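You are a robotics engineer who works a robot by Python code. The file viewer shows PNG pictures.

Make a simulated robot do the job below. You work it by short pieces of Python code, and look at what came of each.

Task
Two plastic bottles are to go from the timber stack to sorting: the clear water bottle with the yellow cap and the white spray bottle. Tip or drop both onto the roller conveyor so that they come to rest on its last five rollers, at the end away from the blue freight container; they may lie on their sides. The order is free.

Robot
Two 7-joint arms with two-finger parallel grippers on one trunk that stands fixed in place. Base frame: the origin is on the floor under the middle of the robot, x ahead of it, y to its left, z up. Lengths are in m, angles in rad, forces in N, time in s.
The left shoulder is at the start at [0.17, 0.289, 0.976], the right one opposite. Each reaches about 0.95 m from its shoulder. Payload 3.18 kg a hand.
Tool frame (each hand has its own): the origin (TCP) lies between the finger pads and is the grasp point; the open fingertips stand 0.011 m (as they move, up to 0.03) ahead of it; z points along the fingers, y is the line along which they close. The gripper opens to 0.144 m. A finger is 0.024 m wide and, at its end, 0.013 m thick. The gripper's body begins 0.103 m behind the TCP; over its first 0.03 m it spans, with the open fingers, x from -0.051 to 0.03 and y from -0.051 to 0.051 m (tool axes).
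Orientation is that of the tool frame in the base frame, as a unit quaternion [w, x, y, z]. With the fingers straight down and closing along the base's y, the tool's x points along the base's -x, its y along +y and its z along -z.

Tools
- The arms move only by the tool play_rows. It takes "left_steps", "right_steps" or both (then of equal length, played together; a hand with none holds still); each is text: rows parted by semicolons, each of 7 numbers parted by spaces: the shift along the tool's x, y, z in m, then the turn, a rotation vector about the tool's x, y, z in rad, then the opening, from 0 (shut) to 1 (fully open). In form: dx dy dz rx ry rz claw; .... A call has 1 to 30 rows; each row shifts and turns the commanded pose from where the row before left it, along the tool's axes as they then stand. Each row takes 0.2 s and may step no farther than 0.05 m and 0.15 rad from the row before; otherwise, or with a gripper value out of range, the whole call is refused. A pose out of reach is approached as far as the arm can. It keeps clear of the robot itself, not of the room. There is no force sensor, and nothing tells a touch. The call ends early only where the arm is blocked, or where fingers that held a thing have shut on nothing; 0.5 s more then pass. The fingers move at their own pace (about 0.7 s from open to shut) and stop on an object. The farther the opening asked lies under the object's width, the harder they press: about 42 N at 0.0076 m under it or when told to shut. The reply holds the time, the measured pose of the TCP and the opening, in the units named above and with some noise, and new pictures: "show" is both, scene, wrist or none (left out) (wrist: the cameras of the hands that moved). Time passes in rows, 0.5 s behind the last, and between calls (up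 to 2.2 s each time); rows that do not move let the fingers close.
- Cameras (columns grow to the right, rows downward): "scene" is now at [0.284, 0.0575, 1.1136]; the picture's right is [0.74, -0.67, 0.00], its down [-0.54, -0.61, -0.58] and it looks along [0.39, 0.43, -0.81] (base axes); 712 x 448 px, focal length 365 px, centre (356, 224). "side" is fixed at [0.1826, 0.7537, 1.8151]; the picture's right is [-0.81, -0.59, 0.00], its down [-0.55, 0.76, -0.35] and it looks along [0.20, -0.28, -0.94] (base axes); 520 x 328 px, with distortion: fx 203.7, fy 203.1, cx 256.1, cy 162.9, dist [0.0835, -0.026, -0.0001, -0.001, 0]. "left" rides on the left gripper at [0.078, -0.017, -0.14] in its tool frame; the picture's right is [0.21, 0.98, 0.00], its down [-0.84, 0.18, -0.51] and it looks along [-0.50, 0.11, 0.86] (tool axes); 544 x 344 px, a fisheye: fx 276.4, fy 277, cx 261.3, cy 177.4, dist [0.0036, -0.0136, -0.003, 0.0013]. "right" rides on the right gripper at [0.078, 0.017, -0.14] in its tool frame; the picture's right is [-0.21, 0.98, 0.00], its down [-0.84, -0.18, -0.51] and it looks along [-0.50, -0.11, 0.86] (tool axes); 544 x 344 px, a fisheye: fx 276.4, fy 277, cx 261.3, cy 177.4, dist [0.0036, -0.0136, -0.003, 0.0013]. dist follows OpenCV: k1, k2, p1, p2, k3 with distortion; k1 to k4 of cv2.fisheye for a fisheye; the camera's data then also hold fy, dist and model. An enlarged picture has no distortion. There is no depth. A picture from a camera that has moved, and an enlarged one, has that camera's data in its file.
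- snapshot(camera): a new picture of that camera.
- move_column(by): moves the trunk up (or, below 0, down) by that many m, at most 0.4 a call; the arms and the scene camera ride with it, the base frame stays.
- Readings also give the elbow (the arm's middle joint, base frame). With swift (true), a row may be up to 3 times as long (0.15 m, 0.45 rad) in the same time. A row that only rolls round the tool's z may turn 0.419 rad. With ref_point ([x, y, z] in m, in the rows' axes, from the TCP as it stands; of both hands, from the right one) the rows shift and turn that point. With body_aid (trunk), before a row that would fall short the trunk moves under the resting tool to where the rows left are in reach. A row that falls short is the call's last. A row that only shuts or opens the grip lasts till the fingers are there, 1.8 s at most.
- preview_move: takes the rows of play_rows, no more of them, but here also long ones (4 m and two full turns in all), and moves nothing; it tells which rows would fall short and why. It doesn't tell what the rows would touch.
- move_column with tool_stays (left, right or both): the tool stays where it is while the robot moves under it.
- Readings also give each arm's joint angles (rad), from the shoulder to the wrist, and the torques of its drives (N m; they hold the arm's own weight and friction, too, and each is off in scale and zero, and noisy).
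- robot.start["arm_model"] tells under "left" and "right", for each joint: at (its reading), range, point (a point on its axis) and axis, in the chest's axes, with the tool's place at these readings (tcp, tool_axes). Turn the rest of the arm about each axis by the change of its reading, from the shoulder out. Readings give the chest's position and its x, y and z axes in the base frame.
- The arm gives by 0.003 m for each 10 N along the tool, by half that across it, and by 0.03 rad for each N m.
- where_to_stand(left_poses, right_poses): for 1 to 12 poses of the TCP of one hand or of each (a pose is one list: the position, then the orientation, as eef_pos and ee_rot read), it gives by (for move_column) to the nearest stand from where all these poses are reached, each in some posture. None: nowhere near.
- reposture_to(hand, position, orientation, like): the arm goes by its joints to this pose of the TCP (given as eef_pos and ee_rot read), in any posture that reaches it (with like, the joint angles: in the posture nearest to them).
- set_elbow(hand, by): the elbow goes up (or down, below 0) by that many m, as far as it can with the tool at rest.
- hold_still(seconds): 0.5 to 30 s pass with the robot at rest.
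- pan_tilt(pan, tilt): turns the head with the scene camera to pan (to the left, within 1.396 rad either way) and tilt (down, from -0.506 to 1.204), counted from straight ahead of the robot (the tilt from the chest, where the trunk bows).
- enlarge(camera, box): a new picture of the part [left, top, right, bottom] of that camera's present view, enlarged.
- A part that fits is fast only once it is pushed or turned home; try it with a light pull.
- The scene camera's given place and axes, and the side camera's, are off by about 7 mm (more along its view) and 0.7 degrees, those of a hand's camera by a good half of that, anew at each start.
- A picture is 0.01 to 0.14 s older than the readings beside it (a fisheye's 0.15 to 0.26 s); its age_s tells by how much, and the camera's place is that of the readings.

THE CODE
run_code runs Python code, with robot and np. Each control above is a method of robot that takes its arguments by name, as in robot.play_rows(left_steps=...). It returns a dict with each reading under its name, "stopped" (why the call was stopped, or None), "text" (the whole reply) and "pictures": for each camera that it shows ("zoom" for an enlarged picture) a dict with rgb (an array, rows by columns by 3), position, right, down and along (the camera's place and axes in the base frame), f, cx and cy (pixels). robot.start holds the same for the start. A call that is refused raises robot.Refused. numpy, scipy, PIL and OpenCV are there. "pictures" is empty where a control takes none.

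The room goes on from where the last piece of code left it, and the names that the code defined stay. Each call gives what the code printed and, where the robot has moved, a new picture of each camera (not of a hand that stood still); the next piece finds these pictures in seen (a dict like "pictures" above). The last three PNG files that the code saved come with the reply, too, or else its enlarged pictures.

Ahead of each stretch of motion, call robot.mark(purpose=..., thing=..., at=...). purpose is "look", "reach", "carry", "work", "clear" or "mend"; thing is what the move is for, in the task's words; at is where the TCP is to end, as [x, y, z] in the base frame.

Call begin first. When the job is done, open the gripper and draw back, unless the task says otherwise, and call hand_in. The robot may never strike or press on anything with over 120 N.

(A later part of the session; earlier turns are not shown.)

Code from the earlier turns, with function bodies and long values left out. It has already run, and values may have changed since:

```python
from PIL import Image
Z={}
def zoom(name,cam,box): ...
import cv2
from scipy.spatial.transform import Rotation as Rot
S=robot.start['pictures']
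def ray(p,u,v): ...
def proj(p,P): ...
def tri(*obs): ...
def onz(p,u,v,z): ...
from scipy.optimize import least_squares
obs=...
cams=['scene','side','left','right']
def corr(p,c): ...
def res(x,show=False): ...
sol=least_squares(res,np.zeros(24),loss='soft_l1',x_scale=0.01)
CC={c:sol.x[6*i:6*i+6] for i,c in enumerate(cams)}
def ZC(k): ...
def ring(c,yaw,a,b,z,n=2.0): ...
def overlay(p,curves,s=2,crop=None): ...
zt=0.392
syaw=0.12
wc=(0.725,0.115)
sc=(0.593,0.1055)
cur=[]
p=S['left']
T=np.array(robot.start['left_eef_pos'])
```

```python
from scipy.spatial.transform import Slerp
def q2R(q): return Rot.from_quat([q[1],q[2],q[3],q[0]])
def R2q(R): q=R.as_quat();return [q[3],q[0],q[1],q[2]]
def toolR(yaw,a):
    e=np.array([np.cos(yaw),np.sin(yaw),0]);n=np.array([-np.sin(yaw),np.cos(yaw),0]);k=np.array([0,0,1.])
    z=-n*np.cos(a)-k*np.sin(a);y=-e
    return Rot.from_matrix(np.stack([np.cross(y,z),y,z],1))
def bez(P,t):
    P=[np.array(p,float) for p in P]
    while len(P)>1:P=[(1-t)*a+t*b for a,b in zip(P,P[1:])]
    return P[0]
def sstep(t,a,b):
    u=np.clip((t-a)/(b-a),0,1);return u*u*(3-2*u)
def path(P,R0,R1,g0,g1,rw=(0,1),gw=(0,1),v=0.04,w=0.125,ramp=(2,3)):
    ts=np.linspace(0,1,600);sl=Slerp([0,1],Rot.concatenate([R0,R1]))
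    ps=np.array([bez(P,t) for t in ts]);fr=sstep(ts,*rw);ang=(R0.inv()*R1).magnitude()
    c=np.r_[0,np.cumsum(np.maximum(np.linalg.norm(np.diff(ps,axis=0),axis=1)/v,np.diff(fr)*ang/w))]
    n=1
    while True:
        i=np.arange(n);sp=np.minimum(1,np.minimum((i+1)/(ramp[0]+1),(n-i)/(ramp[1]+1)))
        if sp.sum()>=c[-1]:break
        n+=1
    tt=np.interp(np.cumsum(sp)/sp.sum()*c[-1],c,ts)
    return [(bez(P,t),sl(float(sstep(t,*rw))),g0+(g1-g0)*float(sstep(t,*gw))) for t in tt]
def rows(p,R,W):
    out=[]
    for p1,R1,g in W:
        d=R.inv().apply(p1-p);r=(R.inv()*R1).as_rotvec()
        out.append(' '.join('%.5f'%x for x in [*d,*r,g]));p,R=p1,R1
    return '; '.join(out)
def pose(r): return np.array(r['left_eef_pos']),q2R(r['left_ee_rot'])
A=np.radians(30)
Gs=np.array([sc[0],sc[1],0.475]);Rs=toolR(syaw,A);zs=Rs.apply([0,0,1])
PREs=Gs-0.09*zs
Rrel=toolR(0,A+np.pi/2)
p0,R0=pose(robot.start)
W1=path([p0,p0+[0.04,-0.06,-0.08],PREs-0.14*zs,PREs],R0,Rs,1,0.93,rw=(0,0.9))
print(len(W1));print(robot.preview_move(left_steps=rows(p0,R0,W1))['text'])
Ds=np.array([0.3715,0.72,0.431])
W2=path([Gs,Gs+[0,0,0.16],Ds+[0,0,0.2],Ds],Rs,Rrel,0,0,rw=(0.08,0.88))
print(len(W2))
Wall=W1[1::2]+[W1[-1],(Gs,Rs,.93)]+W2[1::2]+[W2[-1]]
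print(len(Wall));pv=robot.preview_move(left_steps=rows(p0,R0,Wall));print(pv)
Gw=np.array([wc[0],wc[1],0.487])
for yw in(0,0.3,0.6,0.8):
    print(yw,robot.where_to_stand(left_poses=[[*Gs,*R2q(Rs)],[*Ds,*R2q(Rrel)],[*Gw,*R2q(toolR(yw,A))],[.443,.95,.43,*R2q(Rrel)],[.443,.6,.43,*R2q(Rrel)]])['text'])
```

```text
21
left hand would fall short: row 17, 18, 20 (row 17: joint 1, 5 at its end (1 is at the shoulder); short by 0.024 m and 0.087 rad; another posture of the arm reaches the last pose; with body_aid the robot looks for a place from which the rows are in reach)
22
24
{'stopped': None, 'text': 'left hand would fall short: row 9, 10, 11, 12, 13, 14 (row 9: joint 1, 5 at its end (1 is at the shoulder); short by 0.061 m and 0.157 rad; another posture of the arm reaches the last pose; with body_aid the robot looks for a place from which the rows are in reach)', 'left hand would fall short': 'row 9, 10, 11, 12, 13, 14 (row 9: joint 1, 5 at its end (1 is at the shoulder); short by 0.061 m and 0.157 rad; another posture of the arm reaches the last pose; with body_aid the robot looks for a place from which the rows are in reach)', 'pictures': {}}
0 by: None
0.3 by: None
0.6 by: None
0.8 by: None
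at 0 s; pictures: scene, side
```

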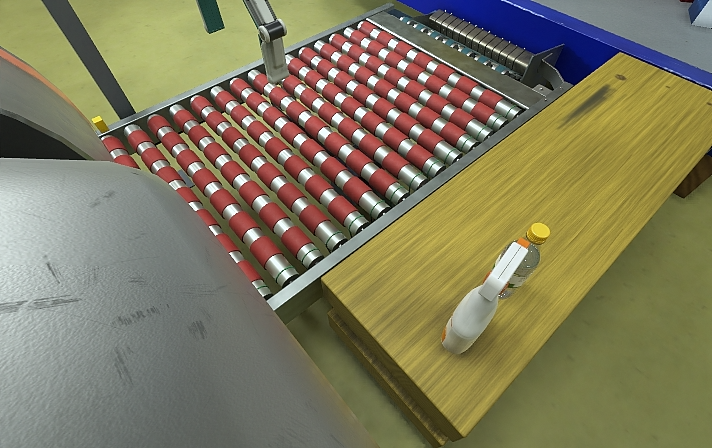

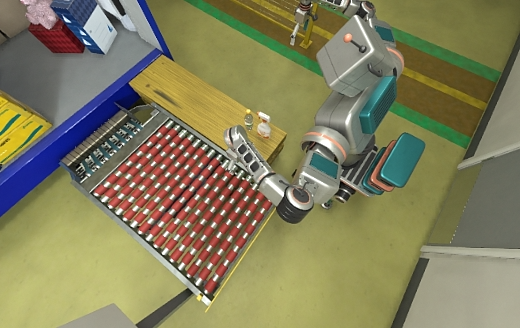

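```python
AM=robot.start['arm_model']
def chest(r): return np.array(r['chest position']),np.array(r['chest axes']).T
CH=chest(robot.start)
def rodr(a,t):
    K=np.array([[0,-a[2],a[1]],[a[2],0,-a[0]],[-a[1],a[0],0]]);return np.eye(3)+np.sin(t)*K+(1-np.cos(t))*K@K
MM={h:dict(at=np.array(m['at']),pt=np.array(m['point']),ax=np.array(m['axis'])/np.linalg.norm(m['axis'],axis=1)[:,None],tcp=np.array(m['tcp']),R=Rot.from_matrix(np.array(m['tool_axes']).T).as_matrix(),rng=np.array(m['range'])) for h,m in AM.items()}
def fk(q,h='left',ch=None):
    m=MM[h];t,R=ch or CH;t=t.copy();pts=[];axs=[]
    for i in range(7):
        pts.append(R@m['pt'][i]+t);axs.append(R@m['ax'][i])
        Ri=rodr(m['ax'][i],q[i]-m['at'][i]);t=t+R@(m['pt'][i]-Ri@m['pt'][i]);R=R@Ri
    return R@m['tcp']+t,R@m['R'],np.array(pts),np.array(axs)
def ik(p,R,q,h='left',ch=None,it=60):
    q=np.array(q,float);rg=MM[h]['rng'];Rm=R.as_matrix()
    for _ in range(it):
        x,Rx,pts,axs=fk(q,h,ch)
        e=np.r_[p-x,0.3*Rot.from_matrix(Rm@Rx.T).as_rotvec()]
        if np.linalg.norm(e)<2e-4:break
        J=np.vstack([np.cross(axs,x-pts).T,0.3*axs.T])
        dq=J.T@np.linalg.solve(J@J.T+1e-4*np.eye(6),e)
        bl=((q<=rg[:,0]+1e-6)&(dq<0))|((q>=rg[:,1]-1e-6)&(dq>0))
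        if bl.any():
            J[:,bl]=0;dq=J.T@np.linalg.solve(J@J.T+1e-4*np.eye(6),e)
        dq*=min(1,0.4/max(1e-9,abs(dq).max()));q=np.clip(q+dq,rg[:,0],rg[:,1])
    return q,np.linalg.norm(e)
q0=np.array(robot.start['left_joint angles']);print(fk(q0)[0],fk(q0)[2][3])
rng=np.random.default_rng(0)
def allik(p,R,h='left',n=40):
    out=[];rg=MM[h]['rng']
    for _ in range(n):
        q,e=ik(p,R,rng.uniform(rg[:,0],rg[:,1]),h)
        if e<1e-3:out.append(q)
    return sorted(out,key=lambda q:(np.sign(q[5]),q[2]))
for nm,p,R in[('Gs',Gs,Rs),('Ds',Ds,Rrel),('Gw',Gw,toolR(.4,A)),('Dw',np.array([.443,.95,.43]),Rrel),('Dw2',np.array([.443,.6,.43]),Rrel)]:
    print(nm,robot.where_to_stand(left_poses=[[*p,*R2q(R)]])['text'])
    for q in allik(p,R,n=30):print('  ',q.round(2),fk(q)[2][3].round(2))
```

```text
[0.4672 0.5021 0.8587] [0.1492 0.5996 1.1669]
Gs by: 0.0
   [ 1.82  0.71 -2.16  1.53 -2.73 -0.47  0.79] [0.44 0.5  0.85]
   [ 1.79  0.72 -2.1   1.53 -2.85 -0.46  0.87] [0.43 0.51 0.85]
   [ 1.79  0.72 -2.1   1.53 -2.85 -0.46  0.88] [0.43 0.51 0.85]
   [ 1.78  0.72 -2.1   1.53 -2.86 -0.46  0.89] [0.43 0.51 0.84]
   [ 1.58  0.78 -1.78  1.53  2.86 -0.48  1.33] [0.39 0.52 0.81]
   [ 1.33  0.79 -1.41  1.53  2.42 -0.62  1.69] [0.35 0.52 0.77]
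   [ 0.74 -0.15  0.27  1.53  1.59 -2.11  2.25] [0.24 0.24 0.62]
   [ 0.86 -0.4   0.61  1.53  1.46 -2.43  2.23] [0.27 0.16 0.65]
   [-1.14  2.57  0.66  1.53 -2.15 -0.6   0.44] [0.47 0.47 0.89]
   [-1.15  2.56  0.68  1.53 -2.17 -0.59  0.45] [0.47 0.47 0.89]
   [ 2.04 -0.38  2.56  1.53 -0.45 -1.89  0.76] [0.51 0.17 0.89]
   [ 1.99  0.58 -2.47  1.53  0.67  0.59 -3.  ] [0.47 0.47 0.89]
   [ 1.54  0.79 -1.71  1.53 -0.63  0.5  -1.99] [0.39 0.52 0.8 ]
   [ 1.4   0.79 -1.51  1.53 -0.92  0.57 -1.82] [0.36 0.53 0.78]
   [ 0.97  0.65 -0.83  1.53 -1.63  0.96 -1.64] [0.29 0.49 0.7 ]
   [ 0.74  0.31 -0.26  1.53 -2.23  1.5  -1.83] [0.24 0.39 0.63]
   [ 0.72  0.23 -0.17  1.53 -2.35  1.6  -1.89] [0.23 0.37 0.63]
   [ 0.72 -0.08  0.18  1.53 -2.86  2.02 -2.24] [0.23 0.26 0.62]
   [ 0.83 -0.35  0.53  1.53  2.86  2.37 -2.68] [0.26 0.18 0.64]
   [-1.15  2.56  0.68  1.53  0.66  0.59 -2.99] [0.47 0.47 0.89]
Ds by: 0.0
   [ 2.1   1.47 -2.57  1.77  0.88 -1.05  2.84] [0.22 0.65 0.95]
   [ 1.92  1.49 -2.36  1.77  0.89 -1.07  2.82] [0.21 0.65 0.94]
   [ 1.73  1.5  -2.15  1.77  0.89 -1.08  2.8 ] [0.21 0.65 0.94]
   [-0.8   1.74  0.28  1.77  0.87 -0.99  2.91] [0.24 0.65 0.96]
   [ 0.14  0.56  0.44  1.77  0.66 -1.65  1.89] [0.05 0.49 0.7 ]
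   [ 0.47  0.13  0.81  1.77  0.33 -1.65  1.31] [0.13 0.36 0.62]
   [ 0.8  -0.09  1.17  1.77  0.05 -1.5   0.82] [0.24 0.28 0.62]
   [ 0.82 -0.1   1.2   1.77  0.03 -1.48  0.79] [0.25 0.28 0.62]
   [ 0.96 -0.14  1.34  1.77 -0.06 -1.4   0.61] [0.3  0.27 0.63]
   [ 1.04 -0.16  1.43  1.77 -0.11 -1.35  0.5 ] [0.32 0.26 0.65]
   [ 1.62 -0.07  2.03  1.77 -0.36 -0.94 -0.26] [0.47 0.29 0.76]
   [ 2.11  1.47 -2.57  1.77 -2.82  1.05 -0.86] [0.22 0.65 0.95]
   [ 2.1   1.47 -2.56  1.77 -2.82  1.05 -0.87] [0.22 0.65 0.95]
   [ 1.46  1.51 -1.86  1.77 -2.84  1.09 -0.95] [0.2  0.65 0.94]
   [ 1.06  1.51 -1.44  1.77 -2.85  1.11 -0.98] [0.2  0.65 0.93]
   [-0.77  2.26 -0.23  1.77 -2.86  0.64  0.09] [0.4  0.57 0.98]
   [ 0.9  -0.13  1.28  1.77  2.29  1.44  3.  ] [0.28 0.27 0.63]
   [ 0.9  -0.13  1.28  1.77  2.29  1.44  3.  ] [0.28 0.27 0.63]
   [ 0.9  -0.13  1.28  1.77  2.29  1.44  3.  ] [0.28 0.27 0.63]
   [ 1.18 -0.17  1.57  1.77  2.25  1.26  2.77] [0.36 0.26 0.67]
Gw by: 0.0
   [ 1.99  0.49 -2.42  1.3  -1.97 -0.57  0.54] [0.49 0.44 0.89]
   [ 1.98  0.5  -2.39  1.3  -2.   -0.55  0.55] [0.49 0.45 0.88]
   [ 1.76  0.63 -1.95  1.3  -2.83 -0.38  1.02] [0.45 0.48 0.83]
   [ 1.6   0.66 -1.67  1.3   2.86 -0.4   1.46] [0.42 0.49 0.8 ]
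   [ 0.95  0.27 -0.31  1.3   1.65 -1.21  2.22] [0.31 0.38 0.65]
   [ 0.98 -0.24  0.43  1.3   1.26 -1.81  2.14] [0.32 0.22 0.65]
   [ 1.02 -0.31  0.56  1.3   1.19 -1.88  2.11] [0.33 0.19 0.66]
   [ 2.04 -0.34  2.53  1.3  -0.37 -1.67  0.98] [0.51 0.18 0.89]
   [ 1.98  0.5  -2.39  1.3   0.86  0.55 -2.88] [0.49 0.45 0.88]
   [ 1.94  0.54 -2.29  1.3   0.72  0.49 -2.77] [0.48 0.46 0.87]
   [ 1.87  0.59 -2.15  1.3   0.5   0.43 -2.61] [0.46 0.47 0.86]
   [ 1.57  0.67 -1.62  1.3  -0.57  0.41 -1.82] [0.42 0.49 0.8 ]
   [ 1.23  0.59 -1.01  1.3  -1.43  0.69 -1.45] [0.36 0.47 0.72]
   [ 1.17  0.56 -0.9   1.3  -1.56  0.76 -1.45] [0.35 0.46 0.71]
   [ 0.98  0.34 -0.42  1.3  -2.04  1.12 -1.54] [0.32 0.4  0.66]
   [ 0.95 -0.15  0.29  1.3  -2.85  1.71 -2.01] [0.31 0.24 0.64]
Dw by: None
   [ 1.67  1.14 -2.38  0.62  2.13 -0.5   1.37] [0.31 0.61 0.87]
   [ 1.01  1.15 -0.86  0.62  1.32 -0.84  1.46] [0.25 0.61 0.83]
   [ 0.85  1.02 -0.22  0.62  0.97 -0.99  1.36] [0.24 0.59 0.79]
   [ 0.88  0.83  0.41  0.62  0.52 -1.11  1.15] [0.26 0.56 0.75]
   [ 0.89  0.81  0.46  0.62  0.47 -1.11  1.13] [0.26 0.56 0.75]
   [ 0.89  0.8   0.48  0.62  0.45 -1.11  1.12] [0.26 0.56 0.75]
   [ 0.94  0.75  0.66  0.62  0.29 -1.12  1.03] [0.27 0.55 0.74]
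   [ 1.24  0.61  1.39  0.62 -0.44 -0.99  0.65] [0.34 0.52 0.75]
   [ 1.46  0.62  1.87  0.62 -0.98 -0.8   0.43] [0.37 0.52 0.78]
   [ 1.69  0.74  2.46  0.62 -1.78 -0.53  0.34] [0.38 0.55 0.83]
   [ 1.48  1.18 -1.91  0.62 -1.64  0.61 -2.  ] [0.29 0.61 0.86]
   [ 1.43  1.19 -1.81  0.62 -1.7   0.63 -2.  ] [0.28 0.61 0.86]
   [ 0.93  0.76  0.62  0.62  2.86  1.12 -2.69] [0.27 0.55 0.74]
   [ 0.94  0.75  0.66  0.62  2.83  1.12 -2.71] [0.27 0.55 0.74]
   [ 1.    0.7   0.82  0.62  2.68  1.11 -2.79] [0.28 0.54 0.74]
   [ 1.72  0.77  2.57  0.61  0.93  0.48 -3.  ] [0.38 0.55 0.84]
Dw2 by: 0.0
   [ 1.39  1.3  -1.66  1.87  1.06 -1.5   3.  ] [0.26 0.63 0.88]
   [ 0.39  0.99 -0.31  1.87  0.93 -1.83  2.68] [0.15 0.59 0.77]
   [ 0.37  0.33  0.26  1.87  0.5  -1.95  2.03] [0.11 0.42 0.64]
   [ 0.44  0.14  0.42  1.87  0.32 -1.88  1.78] [0.13 0.35 0.62]
   [ 0.56 -0.07  0.61  1.87  0.11 -1.76  1.48] [0.17 0.28 0.61]
   [ 0.74 -0.27  0.86  1.87 -0.12 -1.57  1.14] [0.23 0.21 0.62]
   [ 2.08 -0.08  2.52  1.87 -0.13 -0.43 -1.1 ] [0.53 0.28 0.91]
   [ 2.06  1.17 -2.49  1.87 -2.79  1.3  -0.71] [0.32 0.62 0.93]
   [ 1.83  1.25 -2.19  1.87 -2.86  1.39 -0.85] [0.29 0.63 0.91]
   [ 1.83  1.25 -2.19  1.87 -2.86  1.39 -0.85] [0.29 0.63 0.91]
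   [ 1.81  1.25 -2.16  1.87 -2.86  1.4  -0.86] [0.29 0.63 0.91]
   [ 0.36  0.93 -0.23  1.87  2.86  1.86 -1.7 ] [0.14 0.58 0.75]
   [ 0.34  0.9  -0.19  1.87  2.83  1.88 -1.74] [0.13 0.57 0.75]
   [-0.84  2.26  0.18  1.87 -2.63  1.01 -0.32] [0.41 0.56 0.97]
   [-0.91  2.11  0.36  1.87 -2.7   1.15 -0.51] [0.37 0.59 0.95]
   [-1.1   1.96  0.68  1.87 -2.8   1.31 -0.73] [0.32 0.62 0.93]
   [-1.15  1.94  0.75  1.87 -2.81  1.33 -0.76] [0.31 0.62 0.92]
   [-1.15  1.94  0.75  1.87 -2.81  1.33 -0.76] [0.31 0.62 0.92]
at 0 s; pictures: scene, side
```

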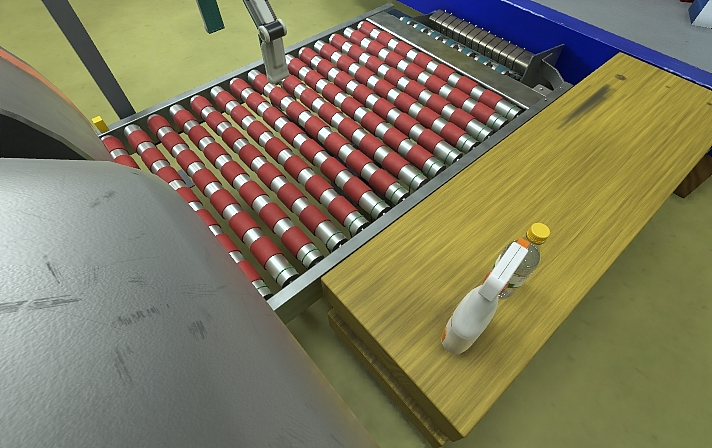

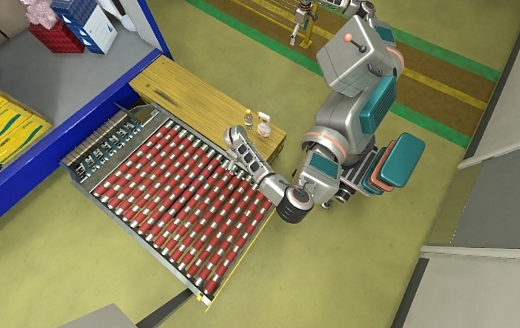

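```python
def follow(W,q,ch=None,pr=True):
    Q=[]
    for p,R,g in W:
        q,e=ik(p,R,q,ch=ch);Q.append(q)
        if pr:print(p.round(3),q.round(2),fk(q,ch=ch)[2][3].round(2),round(e,4))
    return Q
for adeg in(20,25,30):
    A=np.radians(adeg);Rs=toolR(syaw,A);zs=Rs.apply([0,0,1]);PREs=Gs-0.11*zs;Rrel=toolR(0,A+np.pi/2)
    qp,e=ik(PREs,Rs,[1.1,.9,-1.1,1.6,2.3,-.9,1.7]);print(adeg,qp,e,fk(qp)[2][3])
    Wj=[]
    for t in np.linspace(0,1,13)[1:]:
        x,Rx,pts,_=fk(q0+(qp-q0)*t);Wj.append((x,Rot.from_matrix(Rx),1))
    Ds=np.array([0.443,0.80,0.431])
    W2=path([Gs,Gs+[0,0,0.11],Ds+[0,0,0.16],Ds],Rs,Rrel,0,0,rw=(0.08,0.9))
    Wall=Wj+[(Gs,Rs,.93)]+W2[1::2]+[W2[-1]]
    if adeg==25: follow(Wall,q0)
    print(robot.preview_move(left_steps=rows(p0,R0,Wall))['text'])
```

```text
20 [ 1.0186  0.9092 -0.9526  1.4801  2.6865 -1.0337  1.5563] 2.7135222132077907e-06 [0.2794 0.5599 0.7581]
every row is in reach
25 [ 1.0659  0.9538 -0.9941  1.5784  2.5467 -0.9442  1.6764] 5.81136364977175e-05 [0.2836 0.57   0.7737]
[0.481 0.495 0.832] [ 0.9   2.06 -0.29  2.1   2.56 -1.53  0.91] [0.16 0.61 1.14] 0.0
[0.495 0.485 0.805] [ 0.88  1.98 -0.34  2.05  2.57 -1.45  0.95] [0.16 0.63 1.12] 0.0
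[0.509 0.472 0.777] [ 0.85  1.91 -0.38  2.01  2.59 -1.37  0.99] [0.18 0.64 1.09] 0.0
[0.522 0.457 0.748] [ 0.79  1.82 -0.38  1.96  2.6  -1.3   1.05] [0.19 0.64 1.06] 0.0
[0.535 0.438 0.719] [ 0.7   1.7  -0.33  1.91  2.59 -1.27  1.13] [0.2  0.65 1.02] 0.0001
[0.548 0.416 0.689] [ 0.64  1.51 -0.24  1.86  2.53 -1.32  1.31] [0.2  0.65 0.95] 0.0
[0.559 0.39  0.659] [ 0.68  1.33 -0.25  1.82  2.47 -1.37  1.47] [0.21 0.64 0.88] 0.0
[0.568 0.361 0.629] [ 0.73  1.21 -0.33  1.77  2.43 -1.34  1.57] [0.21 0.63 0.84] 0.0001
[0.575 0.327 0.6  ] [ 0.77  1.1  -0.4   1.72  2.4  -1.31  1.66] [0.22 0.61 0.81] 0.0001
[0.58  0.29  0.572] [ 0.79  1.   -0.47  1.67  2.38 -1.26  1.74] [0.23 0.59 0.78] 0.0
[0.582 0.249 0.546] [ 0.82  0.91 -0.53  1.63  2.35 -1.21  1.82] [0.24 0.56 0.75] 0.0
[0.581 0.204 0.522] [ 0.84  0.81 -0.6   1.58  2.32 -1.17  1.9 ] [0.25 0.54 0.72] 0.0
[0.593 0.106 0.475] [ 0.9   0.59 -0.71  1.47  2.11 -1.05  1.91] [0.28 0.47 0.68] 0.0
[0.588 0.127 0.506] [ 0.89  0.68 -0.69  1.58  2.13 -1.06  1.97] [0.27 0.5  0.7 ] 0.0
[0.573 0.2   0.534] [ 0.89  0.89 -0.68  1.74  2.13 -1.08  2.09] [0.26 0.56 0.75] 0.0002
[0.556 0.277 0.547] [ 0.9   1.09 -0.68  1.83  2.09 -1.13  2.2 ] [0.24 0.6  0.81] 0.0001
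[0.539 0.355 0.553] [ 0.91  1.26 -0.68  1.89  2.04 -1.19  2.26] [0.23 0.63 0.86] 0.0001
[0.522 0.433 0.555] [ 0.91  1.39 -0.69  1.91  1.96 -1.25  2.31] [0.22 0.64 0.9 ] 0.0001
[0.505 0.511 0.551] [ 0.89  1.49 -0.71  1.91  1.84 -1.28  2.33] [0.21 0.65 0.94] 0.0001
[0.489 0.589 0.543] [ 0.85  1.56 -0.74  1.88  1.68 -1.28  2.34] [0.2  0.65 0.96] 0.0001
[0.472 0.665 0.528] [ 0.81  1.58 -0.78  1.81  1.5  -1.24  2.35] [0.2  0.65 0.96] 0.0001
[0.456 0.739 0.502] [ 0.77  1.55 -0.83  1.67  1.32 -1.18  2.32] [0.2  0.65 0.95] 0.0001
[0.445 0.792 0.459] [ 0.75  1.46 -0.85  1.46  1.23 -1.06  2.2 ] [0.2  0.65 0.91] 0.0001
[0.443 0.8   0.431] [ 0.75  1.38 -0.85  1.36  1.2  -1.02  2.15] [0.2  0.64 0.89] 0.0
[0.443 0.8   0.431] [ 0.75  1.38 -0.85  1.36  1.2  -1.02  2.15] [0.2  0.64 0.89] 0.0
every row is in reach
30 [ 1.135   0.9896 -1.0549  1.6654  2.3972 -0.8759  1.8252] 2.1604076991477475e-05 [0.2914 0.5776 0.7895]
every row is in reach
at 0 s; pictures: scene, side
```

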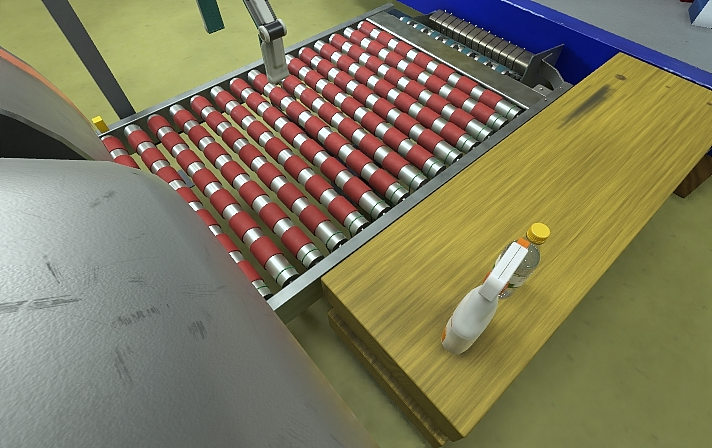

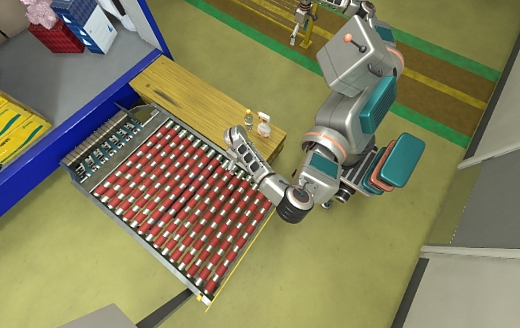

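```python
A=np.radians(25);Rs=toolR(syaw,A);zs=Rs.apply([0,0,1]);PREs=Gs-0.10*zs;Rrel=toolR(0,A+np.pi/2)
qp,e=ik(PREs,Rs,[1.1,.9,-1.1,1.6,2.3,-.9,1.7])
def prof(n,a=2,b=3):
    i=np.arange(n);sp=np.minimum(1,np.minimum((i+1)/(a+1),(n-i)/(b+1)));return np.cumsum(sp)/sp.sum()
W1=[]
for t in prof(19,2,2):
    x,Rx,_,_=fk(q0+(qp-q0)*t);W1.append((x,Rot.from_matrix(Rx),1 if t<0.6 else 0.94))
W1[-1]=(PREs,Rs,0.94)
pv=robot.preview_move(left_steps=rows(p0,R0,W1+[(Gs,Rs,.94)]))['text'];print(pv)
if pv.startswith('every'):
    robot.mark(purpose='reach',thing='white spray bottle',at=[float(x) for x in Gs])
    r=robot.play_rows(left_steps=rows(p0,R0,W1),show='none');print(r['text']);cmd=W1[-1][:2]
    print(pose(r)[0]-PREs,(Rs.inv()*pose(r)[1]).as_rotvec())
```

```text
every row is in reach
t: 4.3
left_eef_pos: [0.5821, 0.1942, 0.5173]
left_ee_rot: [0.356, 0.63, -0.561, 0.402]
left_opening: 0.1347
left_joint angles: [0.874, 0.815, -0.663, 1.574, 2.32, -1.117, 1.876]
left_joint torques: [11.64, 9.41, 7.95, 7.77, 1.45, 0.15, 0.36]
left_elbow: [0.2566, 0.5391, 0.7269]
right_eef_pos: [0.7049, -0.4255, 0.8205]
right_ee_rot: [0.001, 0.001, 1.0, 0.0]
right_opening: 0.1438
right_joint angles: [2.199, 0.939, -1.3, 1.477, 2.398, -2.323, 1.393]
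right_joint torques: [22.08, 0.12, 14.25, 1.35, 0.12, 0.17, -0.3]
right_elbow: [0.4112, -0.5637, 0.9833]
left joints allow a turn about the tool's z of: [5.411, -1.571]
trunk travel left (down, up): [-0.068, 0.301]
chest position: [0.1541, -0.0002, 0.9883]
chest axes: [[0.8073, 0.0, -0.5902], [0.0, 1.0, 0.0], [0.5902, 0.0, 0.8073]]
head pan, tilt: [0.84, 0.953]
[-0.0001 -0.0013  0.    ] [-0.0014 -0.0007  0.0034]
at 4 s; pictures: scene, left, side
```

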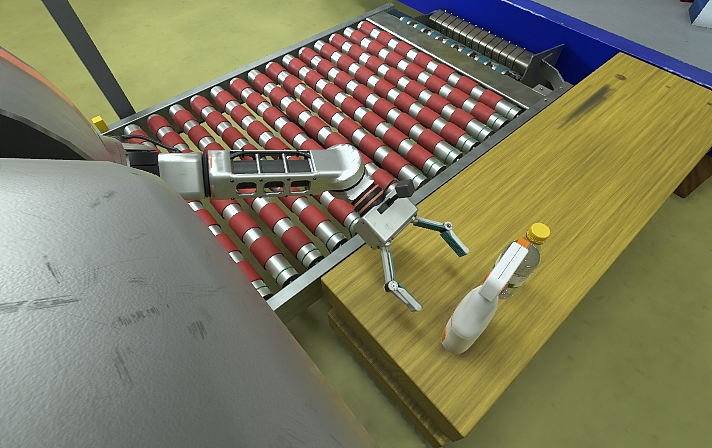

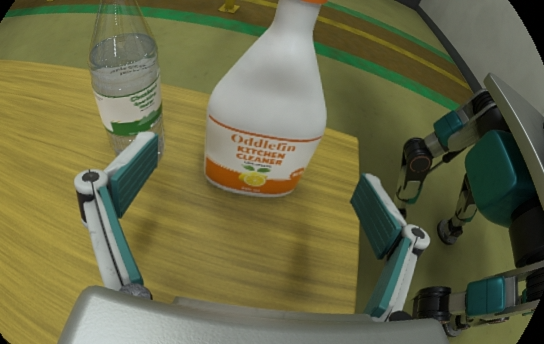

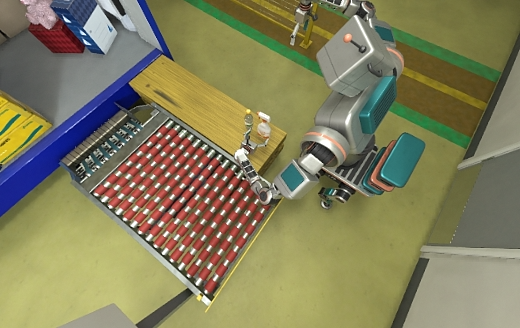

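```python
def leftc(p,r):
    D=(pose(r)[1]*R0.inv());c=CC['left'];return corr(p,np.r_[D.apply(c[:3]),D.apply(c[3:])])
zoom('left_p','left',[70,0,420,260])
old=Z['scene_r'];zoom('scene_r2','scene',[230,170,430,330]);zoom('scene_p','scene',[360,200,570,365])
def fingers(p,R,w,tip=0.013):
    out=[]
    for s in(1,-1):
        out.append(p+R.apply([[.012,s*w/2,-.04],[.012,s*w/2,tip],[-.012,s*w/2,tip],[-.012,s*w/2,-.04]]))
    return out
cur=[ring(sc,syaw,.053,.029,zt+h,2.5) for h in(0.005,0.083)]+[ring(wc,0,.033,.033,zt+h) for h in(0.01,.07,.13)]+fingers(*pose(r),r['left_opening'])
Image.fromarray(overlay(leftc(Z['left_p'],r),cur)).save('a.png')
Image.fromarray(overlay(ZC('scene_p'),cur)).save('b.png')
Image.fromarray(np.vstack([old['rgb'],Z['scene_r2']['rgb']])).save('c.png')
```

```text
left_p 299.9 308.8 358.9 (544, 544, 3)
scene_r2 1020.8 428.8 151.2 (448, 712, 3)
scene_p 989.8 60.0 65.2 (448, 712, 3)
at 4 s; pictures: a.png, b.png, c.png
```

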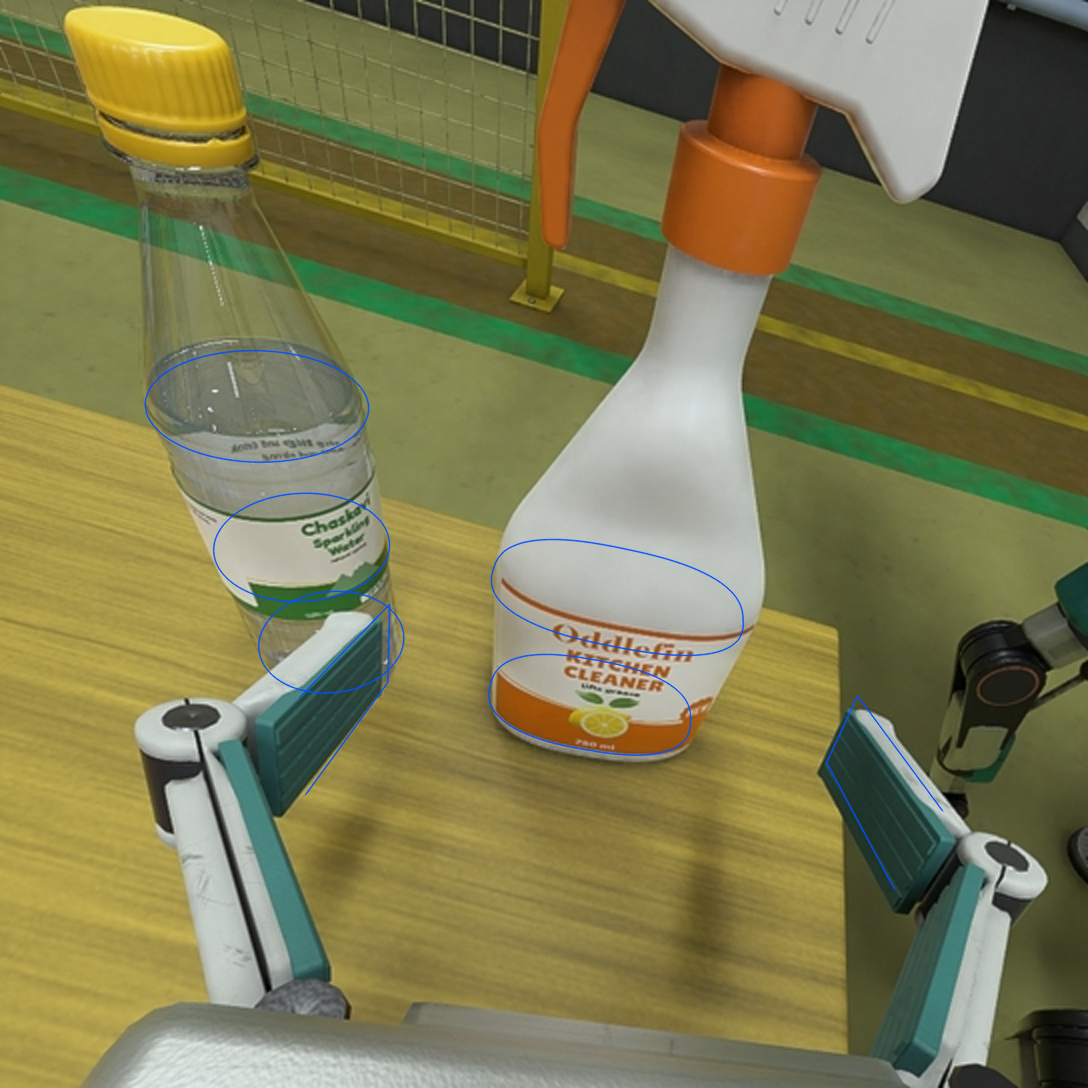

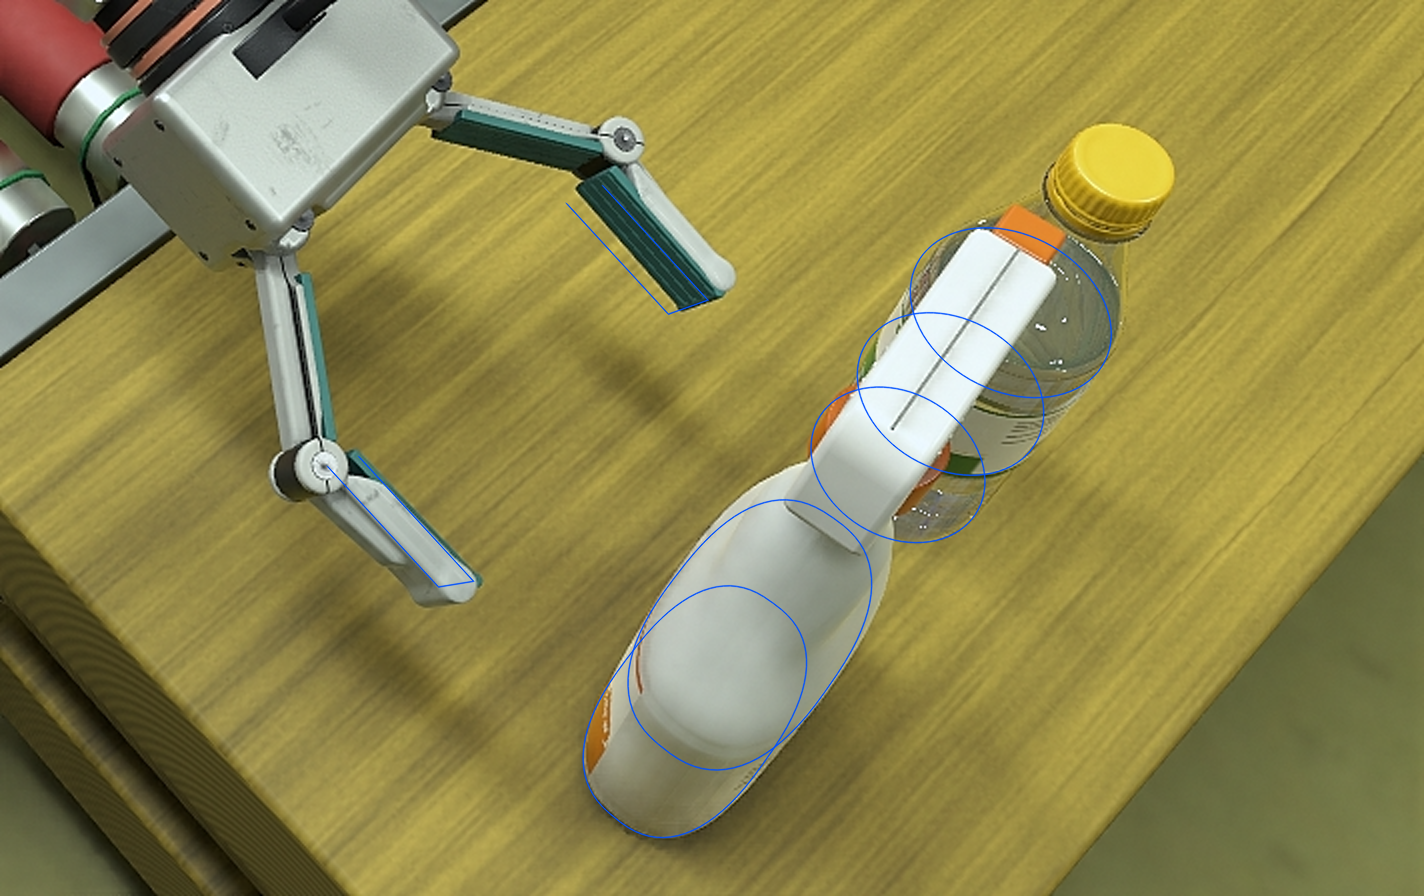

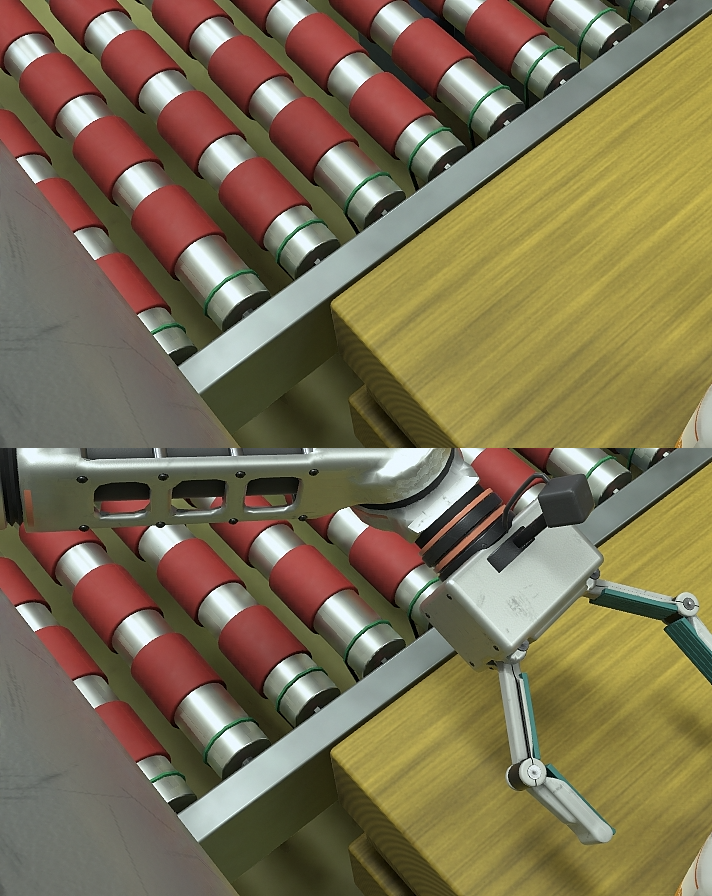

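```python
rP=r;DP=pose(rP)[1]*R0.inv()
obs2={k:list(v) for k,v in obs.items()}
obs2['tc1'].append(('left_p',419,315));obs2['cap'].append(('left_p',73,15.5))
obs2['kA']=[('scene_p',311,69),('left_p',95.5,358)]
obs2['kB']=[('scene_p',161.5,233),('left_p',502.5,428)]
obs2['lemon']=[('left_p',301.5,361),('left_bb',100+734/2,100+302/2),('side_bb',80+527/3,30+740/3)]
obs2['kA0']=[('scene_g',432,158),('left_b',373,385)]
def camc(k,C):
    c=C[k.split('_')[0]]
    if k=='left_p': c=np.r_[DP.apply(c[:3]),DP.apply(c[3:])]
    return corr(Z[k],c)
def res2(x,show=False):
    C={c:x[6*i:6*i+6] for i,c in enumerate(cams)};r=[]
    for c in cams:
        s=1 if c in('scene','side') else .55
        r+=list(C[c][:3]/(0.006*s))+list(C[c][3:]/(0.009*s))
    P={}
    for n,ob in obs2.items():
        oo=[(camc(k,C),u,v) for k,u,v in ob]
        X,e=tri(*oo);P[n]=X
        if show:print(n,X,e)
        for p,u,v in oo:
            o,d=ray(p,u,v);r+=list((np.eye(3)-np.outer(d,d))@(X-o)/0.0015)
    zz=np.array([P[k][2] for k in('tc1','tc2','tc3','knot','knot2','knot3')])
    r+=list((zz-zz.mean())/0.003)
    p,R=pose(rP);a=R.inv().apply(P['kA']-p);b=R.inv().apply(P['kB']-p);a0=R0.inv().apply(P['kA0']-p0)
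    if show:print(a,b,a0)
    r+=[(a[0]-.013)/.0015,(b[0]-.013)/.0015,(a[1]+b[1])/.001,(a[2]-b[2])/.001,(a0[0]-.013)/.0015]
    return np.array(r)
sol2=least_squares(res2,sol.x,loss='soft_l1',x_scale=0.01)
print(sol2.x.reshape(4,6));_=res2(sol2.x,True)
```

```text
[[-0.0066  0.0067 -0.0034 -0.0064  0.0118  0.0094]
 [ 0.0005 -0.0007 -0.0001  0.0024 -0.0055  0.0001]
 [-0.0051  0.0011  0.0023  0.0009  0.0054 -0.0008]
 [ 0.0004  0.     -0.0013 -0.0013 -0.0019  0.0004]]
cap [0.7227 0.1163 0.6097] [0.0009 0.0007 0.0006 0.0005 0.0004]
tc1 [ 0.4508 -0.0126  0.3933] [0.0003 0.0011 0.0007 0.0005 0.0001]
tc2 [0.4517 0.3847 0.3882] [0.0013 0.0013]
noz [0.6442 0.1153 0.6642] [0.0009 0.0023 0.0017]
grooveF [0.631  0.1118 0.6639] [0.0001 0.0006 0.0006]
grooveB [0.5654 0.1039 0.6616] [0.0003 0.0008 0.001 ]
yblock [0.2731 1.1924 0.4226] [0.0007 0.0002 0.0008]
plate [0.1982 1.2089 0.4662] [0. 0.]
knot [1.6475 0.3036 0.3915] [0.0001 0.0001]
knot2 [1.7099 0.178  0.3923] [0.001 0.001]
knot3 [1.7192 0.0556 0.391 ] [0.0001 0.0001]
tc3 [1.7918 0.3752 0.3916] [0.001 0.001]
bolt1 [1.4622 0.4058 0.3827] [0.001 0.001]
bolt2 [1.3705 0.4057 0.3854] [0.0001 0.0001]
bolt3 [1.4432 0.4553 0.3639] [0.001 0.001]
ax3 [0.4042 0.4295 0.3707] [0.0003 0.0003]
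ax4 [0.4751 0.4295 0.3664] [0.0005 0.0005]
ax5 [0.5464 0.4291 0.3664] [0.0001 0.0001]
ax6 [0.6172 0.4287 0.3672] [0.0002 0.0002]
ax7 [0.6886 0.4283 0.367 ] [0.0004 0.0004]
ax8 [0.761  0.4291 0.3663] [0. 0.]
kA [0.6589 0.2413 0.5489] [0.0004 0.0004]
kB [0.4964 0.2221 0.5482] [0. 0.]
lemon [0.5835 0.1361 0.4316] [0.0005 0.001  0.0011]
kA0 [0.4538 0.4166 0.9082] [0.0007 0.0007]
[ 0.0125 -0.0819 -0.0475] [ 0.0122  0.0818 -0.0474] [ 0.0134 -0.0852 -0.0507]
at 4 s; pictures: none, as the robot has not moved
```

```python
CC={c:sol2.x[6*i:6*i+6] for i,c in enumerate(cams)}
sc=(0.590,0.1065);wc=(0.7227,0.1163);zt=0.3915
Gs=np.array([sc[0],sc[1]-0.001,0.474])
W=path([PREs,Gs-0.05*zs,Gs],Rs,Rs,.94,.90,gw=(0,.5),v=0.03,ramp=(1,2))+[(Gs,Rs,0.62)]
robot.mark(purpose='reach',thing='white spray bottle',at=[float(x) for x in Gs])
r=robot.play_rows(left_steps=rows(*cmd,W),show='none');print(r['text']);cmd=W[-1][:2]
print(pose(r)[0]-cmd[0],(cmd[1].inv()*pose(r)[1]).as_rotvec())
zoom('scene_p','scene',[380,200,590,365])
```

```text
t: 6.4
left_eef_pos: [0.5907, 0.1034, 0.4742]
left_ee_rot: [0.357, 0.63, -0.561, 0.402]
left_opening: 0.1024
left_joint angles: [0.927, 0.614, -0.763, 1.478, 2.138, -1.011, 1.885]
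left_joint torques: [13.7, 5.2, 7.61, 8.76, 1.49, 0.5, 0.28]
left_elbow: [0.2822, 0.4808, 0.6848]
right_eef_pos: [0.7049, -0.4255, 0.8202]
right_ee_rot: [0.0, 0.001, 1.0, 0.0]
right_opening: 0.1438
right_joint angles: [2.199, 0.939, -1.3, 1.477, 2.4, -2.323, 1.393]
right_joint torques: [22.55, -1.12, 14.38, 0.98, 0.18, 0.08, -0.18]
right_elbow: [0.4112, -0.5637, 0.9833]
left joints allow a turn about the tool's z of: [5.061, -1.571]
trunk travel left (down, up): [-0.068, 0.301]
chest position: [0.1542, -0.0002, 0.9882]
chest axes: [[0.8071, 0.0, -0.5904], [0.0, 1.0, 0.0], [0.5904, 0.0, 0.8071]]
head pan, tilt: [0.84, 0.953]
[ 0.0007 -0.0021  0.0002] [-0.0026  0.0004  0.0026]
scene_p 989.8 5.7 65.2 (448, 712, 3)
at 6 s; pictures: scene, left, side, 045_zoom.png
```

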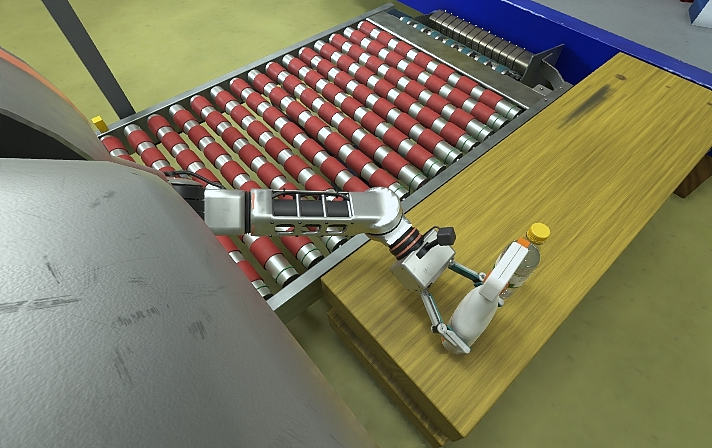

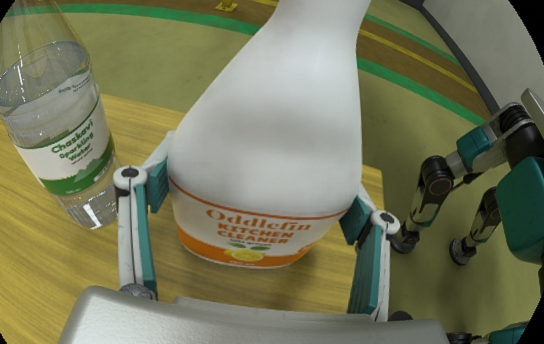

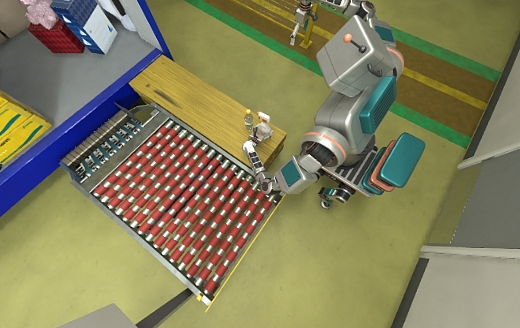

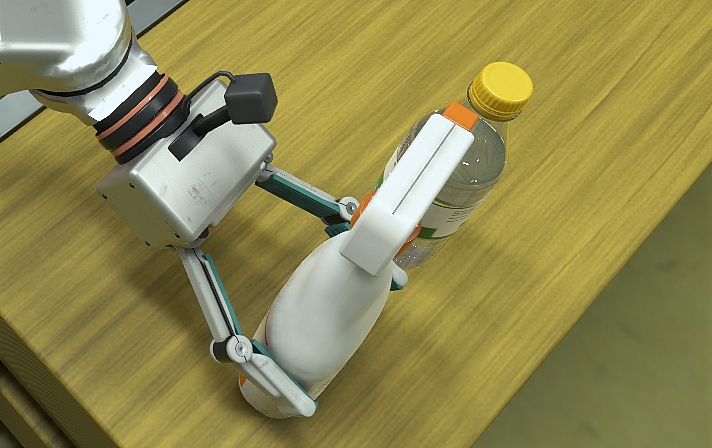

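```python
Ds=np.array([0.3683,0.78,0.427])
W2=path([Gs,Gs+[0,0,0.11],Ds+[0,0,0.15],Ds],Rs,Rrel,.62,.62,rw=(0.08,0.88),v=0.038,w=0.11,ramp=(3,4))
bp=np.vstack([ring(sc,syaw,.053,.029,zt+h,2.5) for h in(0,.11)]+[ring(sc,syaw,.055,.015,zt+.272,6)])
bl=Rs.inv().apply(bp-Gs)
print(len(W2),[round(float((p+R.apply(bl))[:,2].min()),3) for p,R,g in W2])
Q=follow(W2,np.array(r['left_joint angles']),pr=False);print(np.array(Q)[::3].round(2))
pv=robot.preview_move(left_steps=rows(*cmd,W2))['text'];print(pv)
if pv.startswith('every') and len(W2)<=30:
    robot.mark(purpose='carry',thing='white spray bottle',at=[float(x) for x in Ds])
    r=robot.play_rows(left_steps=rows(*cmd,W2),show='none');print(r['text']);cmd=W2[-1][:2]
    print(pose(r)[0]-cmd[0],(cmd[1].inv()*pose(r)[1]).as_rotvec())
    zoom('side_d','side',[190,170,300,280])
```

```text
24 [0.401, 0.416, 0.43, 0.441, 0.448, 0.453, 0.457, 0.461, 0.464, 0.467, 0.471, 0.474, 0.476, 0.479, 0.48, 0.481, 0.48, 0.476, 0.469, 0.456, 0.439, 0.421, 0.407, 0.399]
[[ 0.92  0.64 -0.76  1.51  2.14 -1.    1.9 ]
 [ 0.9   0.86 -0.74  1.72  2.14 -1.01  2.03]
 [ 0.9   1.17 -0.74  1.91  2.04 -1.04  2.2 ]
 [ 0.88  1.42 -0.75  2.02  1.92 -1.1   2.32]
 [ 0.84  1.6  -0.79  2.06  1.72 -1.12  2.39]
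 [ 0.77  1.7  -0.87  2.03  1.45 -1.09  2.48]
 [ 0.71  1.7  -0.97  1.89  1.17 -1.03  2.54]
 [ 0.66  1.6  -1.03  1.64  1.06 -0.86  2.43]]
every row is in reach
t: 11.7
left_eef_pos: [0.3691, 0.7822, 0.4268]
left_ee_rot: [-0.152, 0.693, -0.688, -0.152]
left_opening: 0.1022
left_joint angles: [0.614, 1.539, -0.983, 1.562, 1.049, -0.831, 2.393]
left_joint torques: [5.57, 24.48, 6.88, 0.03, -0.28, -1.23, 0.04]
left_elbow: [0.1854, 0.6512, 0.9372]
right_eef_pos: [0.7052, -0.4251, 0.8201]
right_ee_rot: [0.0, 0.001, 1.0, 0.0]
right_opening: 0.1438
right_joint angles: [2.199, 0.939, -1.3, 1.477, 2.398, -2.321, 1.391]
right_joint torques: [22.34, -0.78, 14.93, 1.98, 0.08, 0.06, -0.18]
right_elbow: [0.4112, -0.5637, 0.9833]
left joints allow a turn about the tool's z of: [5.411, -0.524]
trunk travel left (down, up): [-0.068, 0.301]
chest position: [0.1544, 0.0003, 0.9882]
chest axes: [[0.807, -0.0003, -0.5906], [0.0, 1.0, -0.0006], [0.5906, 0.0005, 0.807]]
head pan, tilt: [0.84, 0.953]
[ 0.0008  0.0022 -0.0002] [-0.0015  0.003  -0.0069]
side_d 619.8 292.9 -21.7 (327, 520, 3)
at 12 s; pictures: scene, left, side, 049_zoom.png
```

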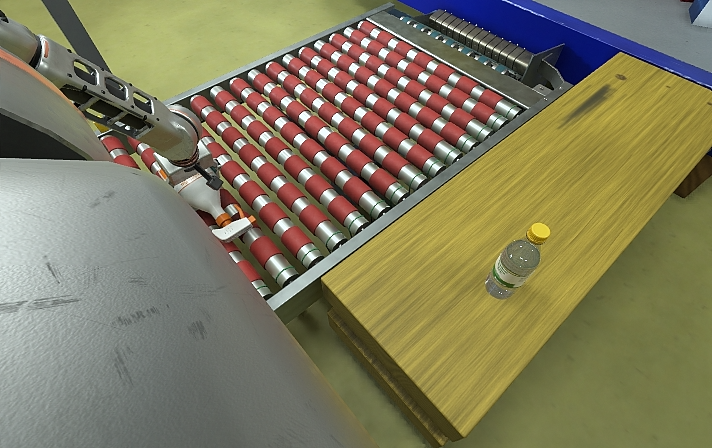

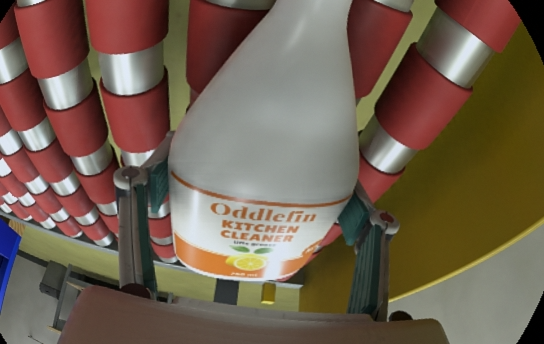

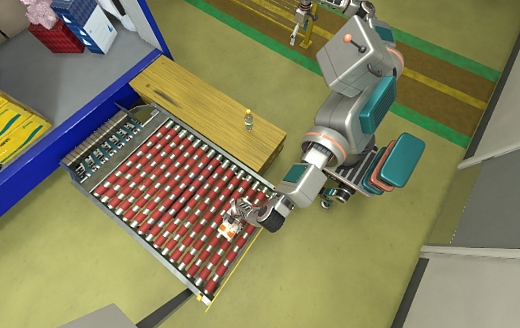

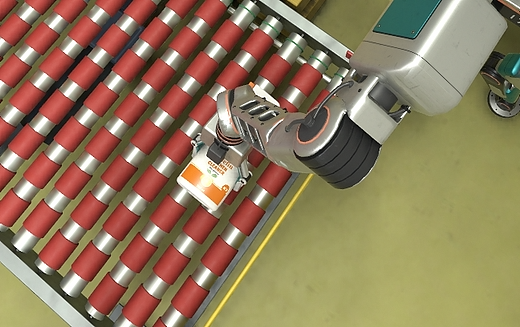

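```python
zr=Rrel.apply([0,0,1]);Cw=np.array([wc[0],wc[1],0.467])
UPs=Ds-0.085*zr
Wr=[(Ds,Rrel,0.92)]+path([Ds,UPs],Rrel,Rrel,.92,.92,ramp=(1,0))
for yw in(0,0.2,0.4,0.6):
    Rw=toolR(yw,A);zw=Rw.apply([0,0,1]);Gw=Cw-0.009*zw;PREw=Gw-0.10*zw
    W3=path([UPs,UPs-0.06*zr+[0,-.04,0],PREw-0.10*zw,PREw],Rrel,Rw,.92,.72,rw=(0,.95),gw=(.3,.6),ramp=(1,2))
    Dw=np.array([0.511,0.76,0.425])-0.009*zr
    W4=path([Gw,Gw+[0,0,0.11],Dw+[0,0,0.15],Dw],Rw,Rrel,.3,.3,rw=(0.08,0.88),v=0.038,w=0.11,ramp=(3,4))
    Wall=[Wr[-1]]+W3[1::2]+[W3[-1],(Gw,Rw,.72)]+W4[1::2]+[W4[-1]]
    print(yw,len(W3),len(W4),robot.preview_move(left_steps=rows(*cmd,Wall))['text'],'|',robot.preview_move(left_steps=rows(*cmd,Wr+W3+[(Gw,Rw,.72)]))['text'])
    Q=np.array(follow(Wall,np.array(r['left_joint angles']),pr=False));print(Q.min(0).round(2),Q.max(0).round(2),abs(np.diff(Q,axis=0)).sum(0).round(2))
```

```text
0 18 23 every row is in reach | every row is in reach
[ 0.6   0.27 -0.97  0.63  1.08 -1.77  1.74] [ 1.33  1.79 -0.53  1.94  2.43 -0.91  2.55] [1.11 2.69 0.79 2.79 2.61 1.6  1.72]
0.2 18 23 every row is in reach | every row is in reach
[ 0.6   0.4  -0.99  0.98  1.08 -1.58  1.83] [ 1.24  1.8  -0.56  1.95  2.36 -0.91  2.55] [0.9  2.47 0.84 2.16 2.44 1.3  1.61]
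0.4 18 24 every row is in reach | every row is in reach
[ 0.6   0.5  -1.17  1.21  1.08 -1.5   1.88] [ 1.33  1.8  -0.63  1.98  2.27 -0.83  2.55] [0.91 2.29 0.88 1.83 2.23 1.2  1.6 ]
0.6 18 24 every row is in reach | every row is in reach
[ 0.6   0.58 -1.37  1.33  1.08 -1.43  1.99] [ 1.47  1.82 -0.74  2.02  2.1  -0.42  2.59] [1.04 2.17 0.86 1.67 1.86 1.81 1.54]
at 12 s; pictures: scene, side
```

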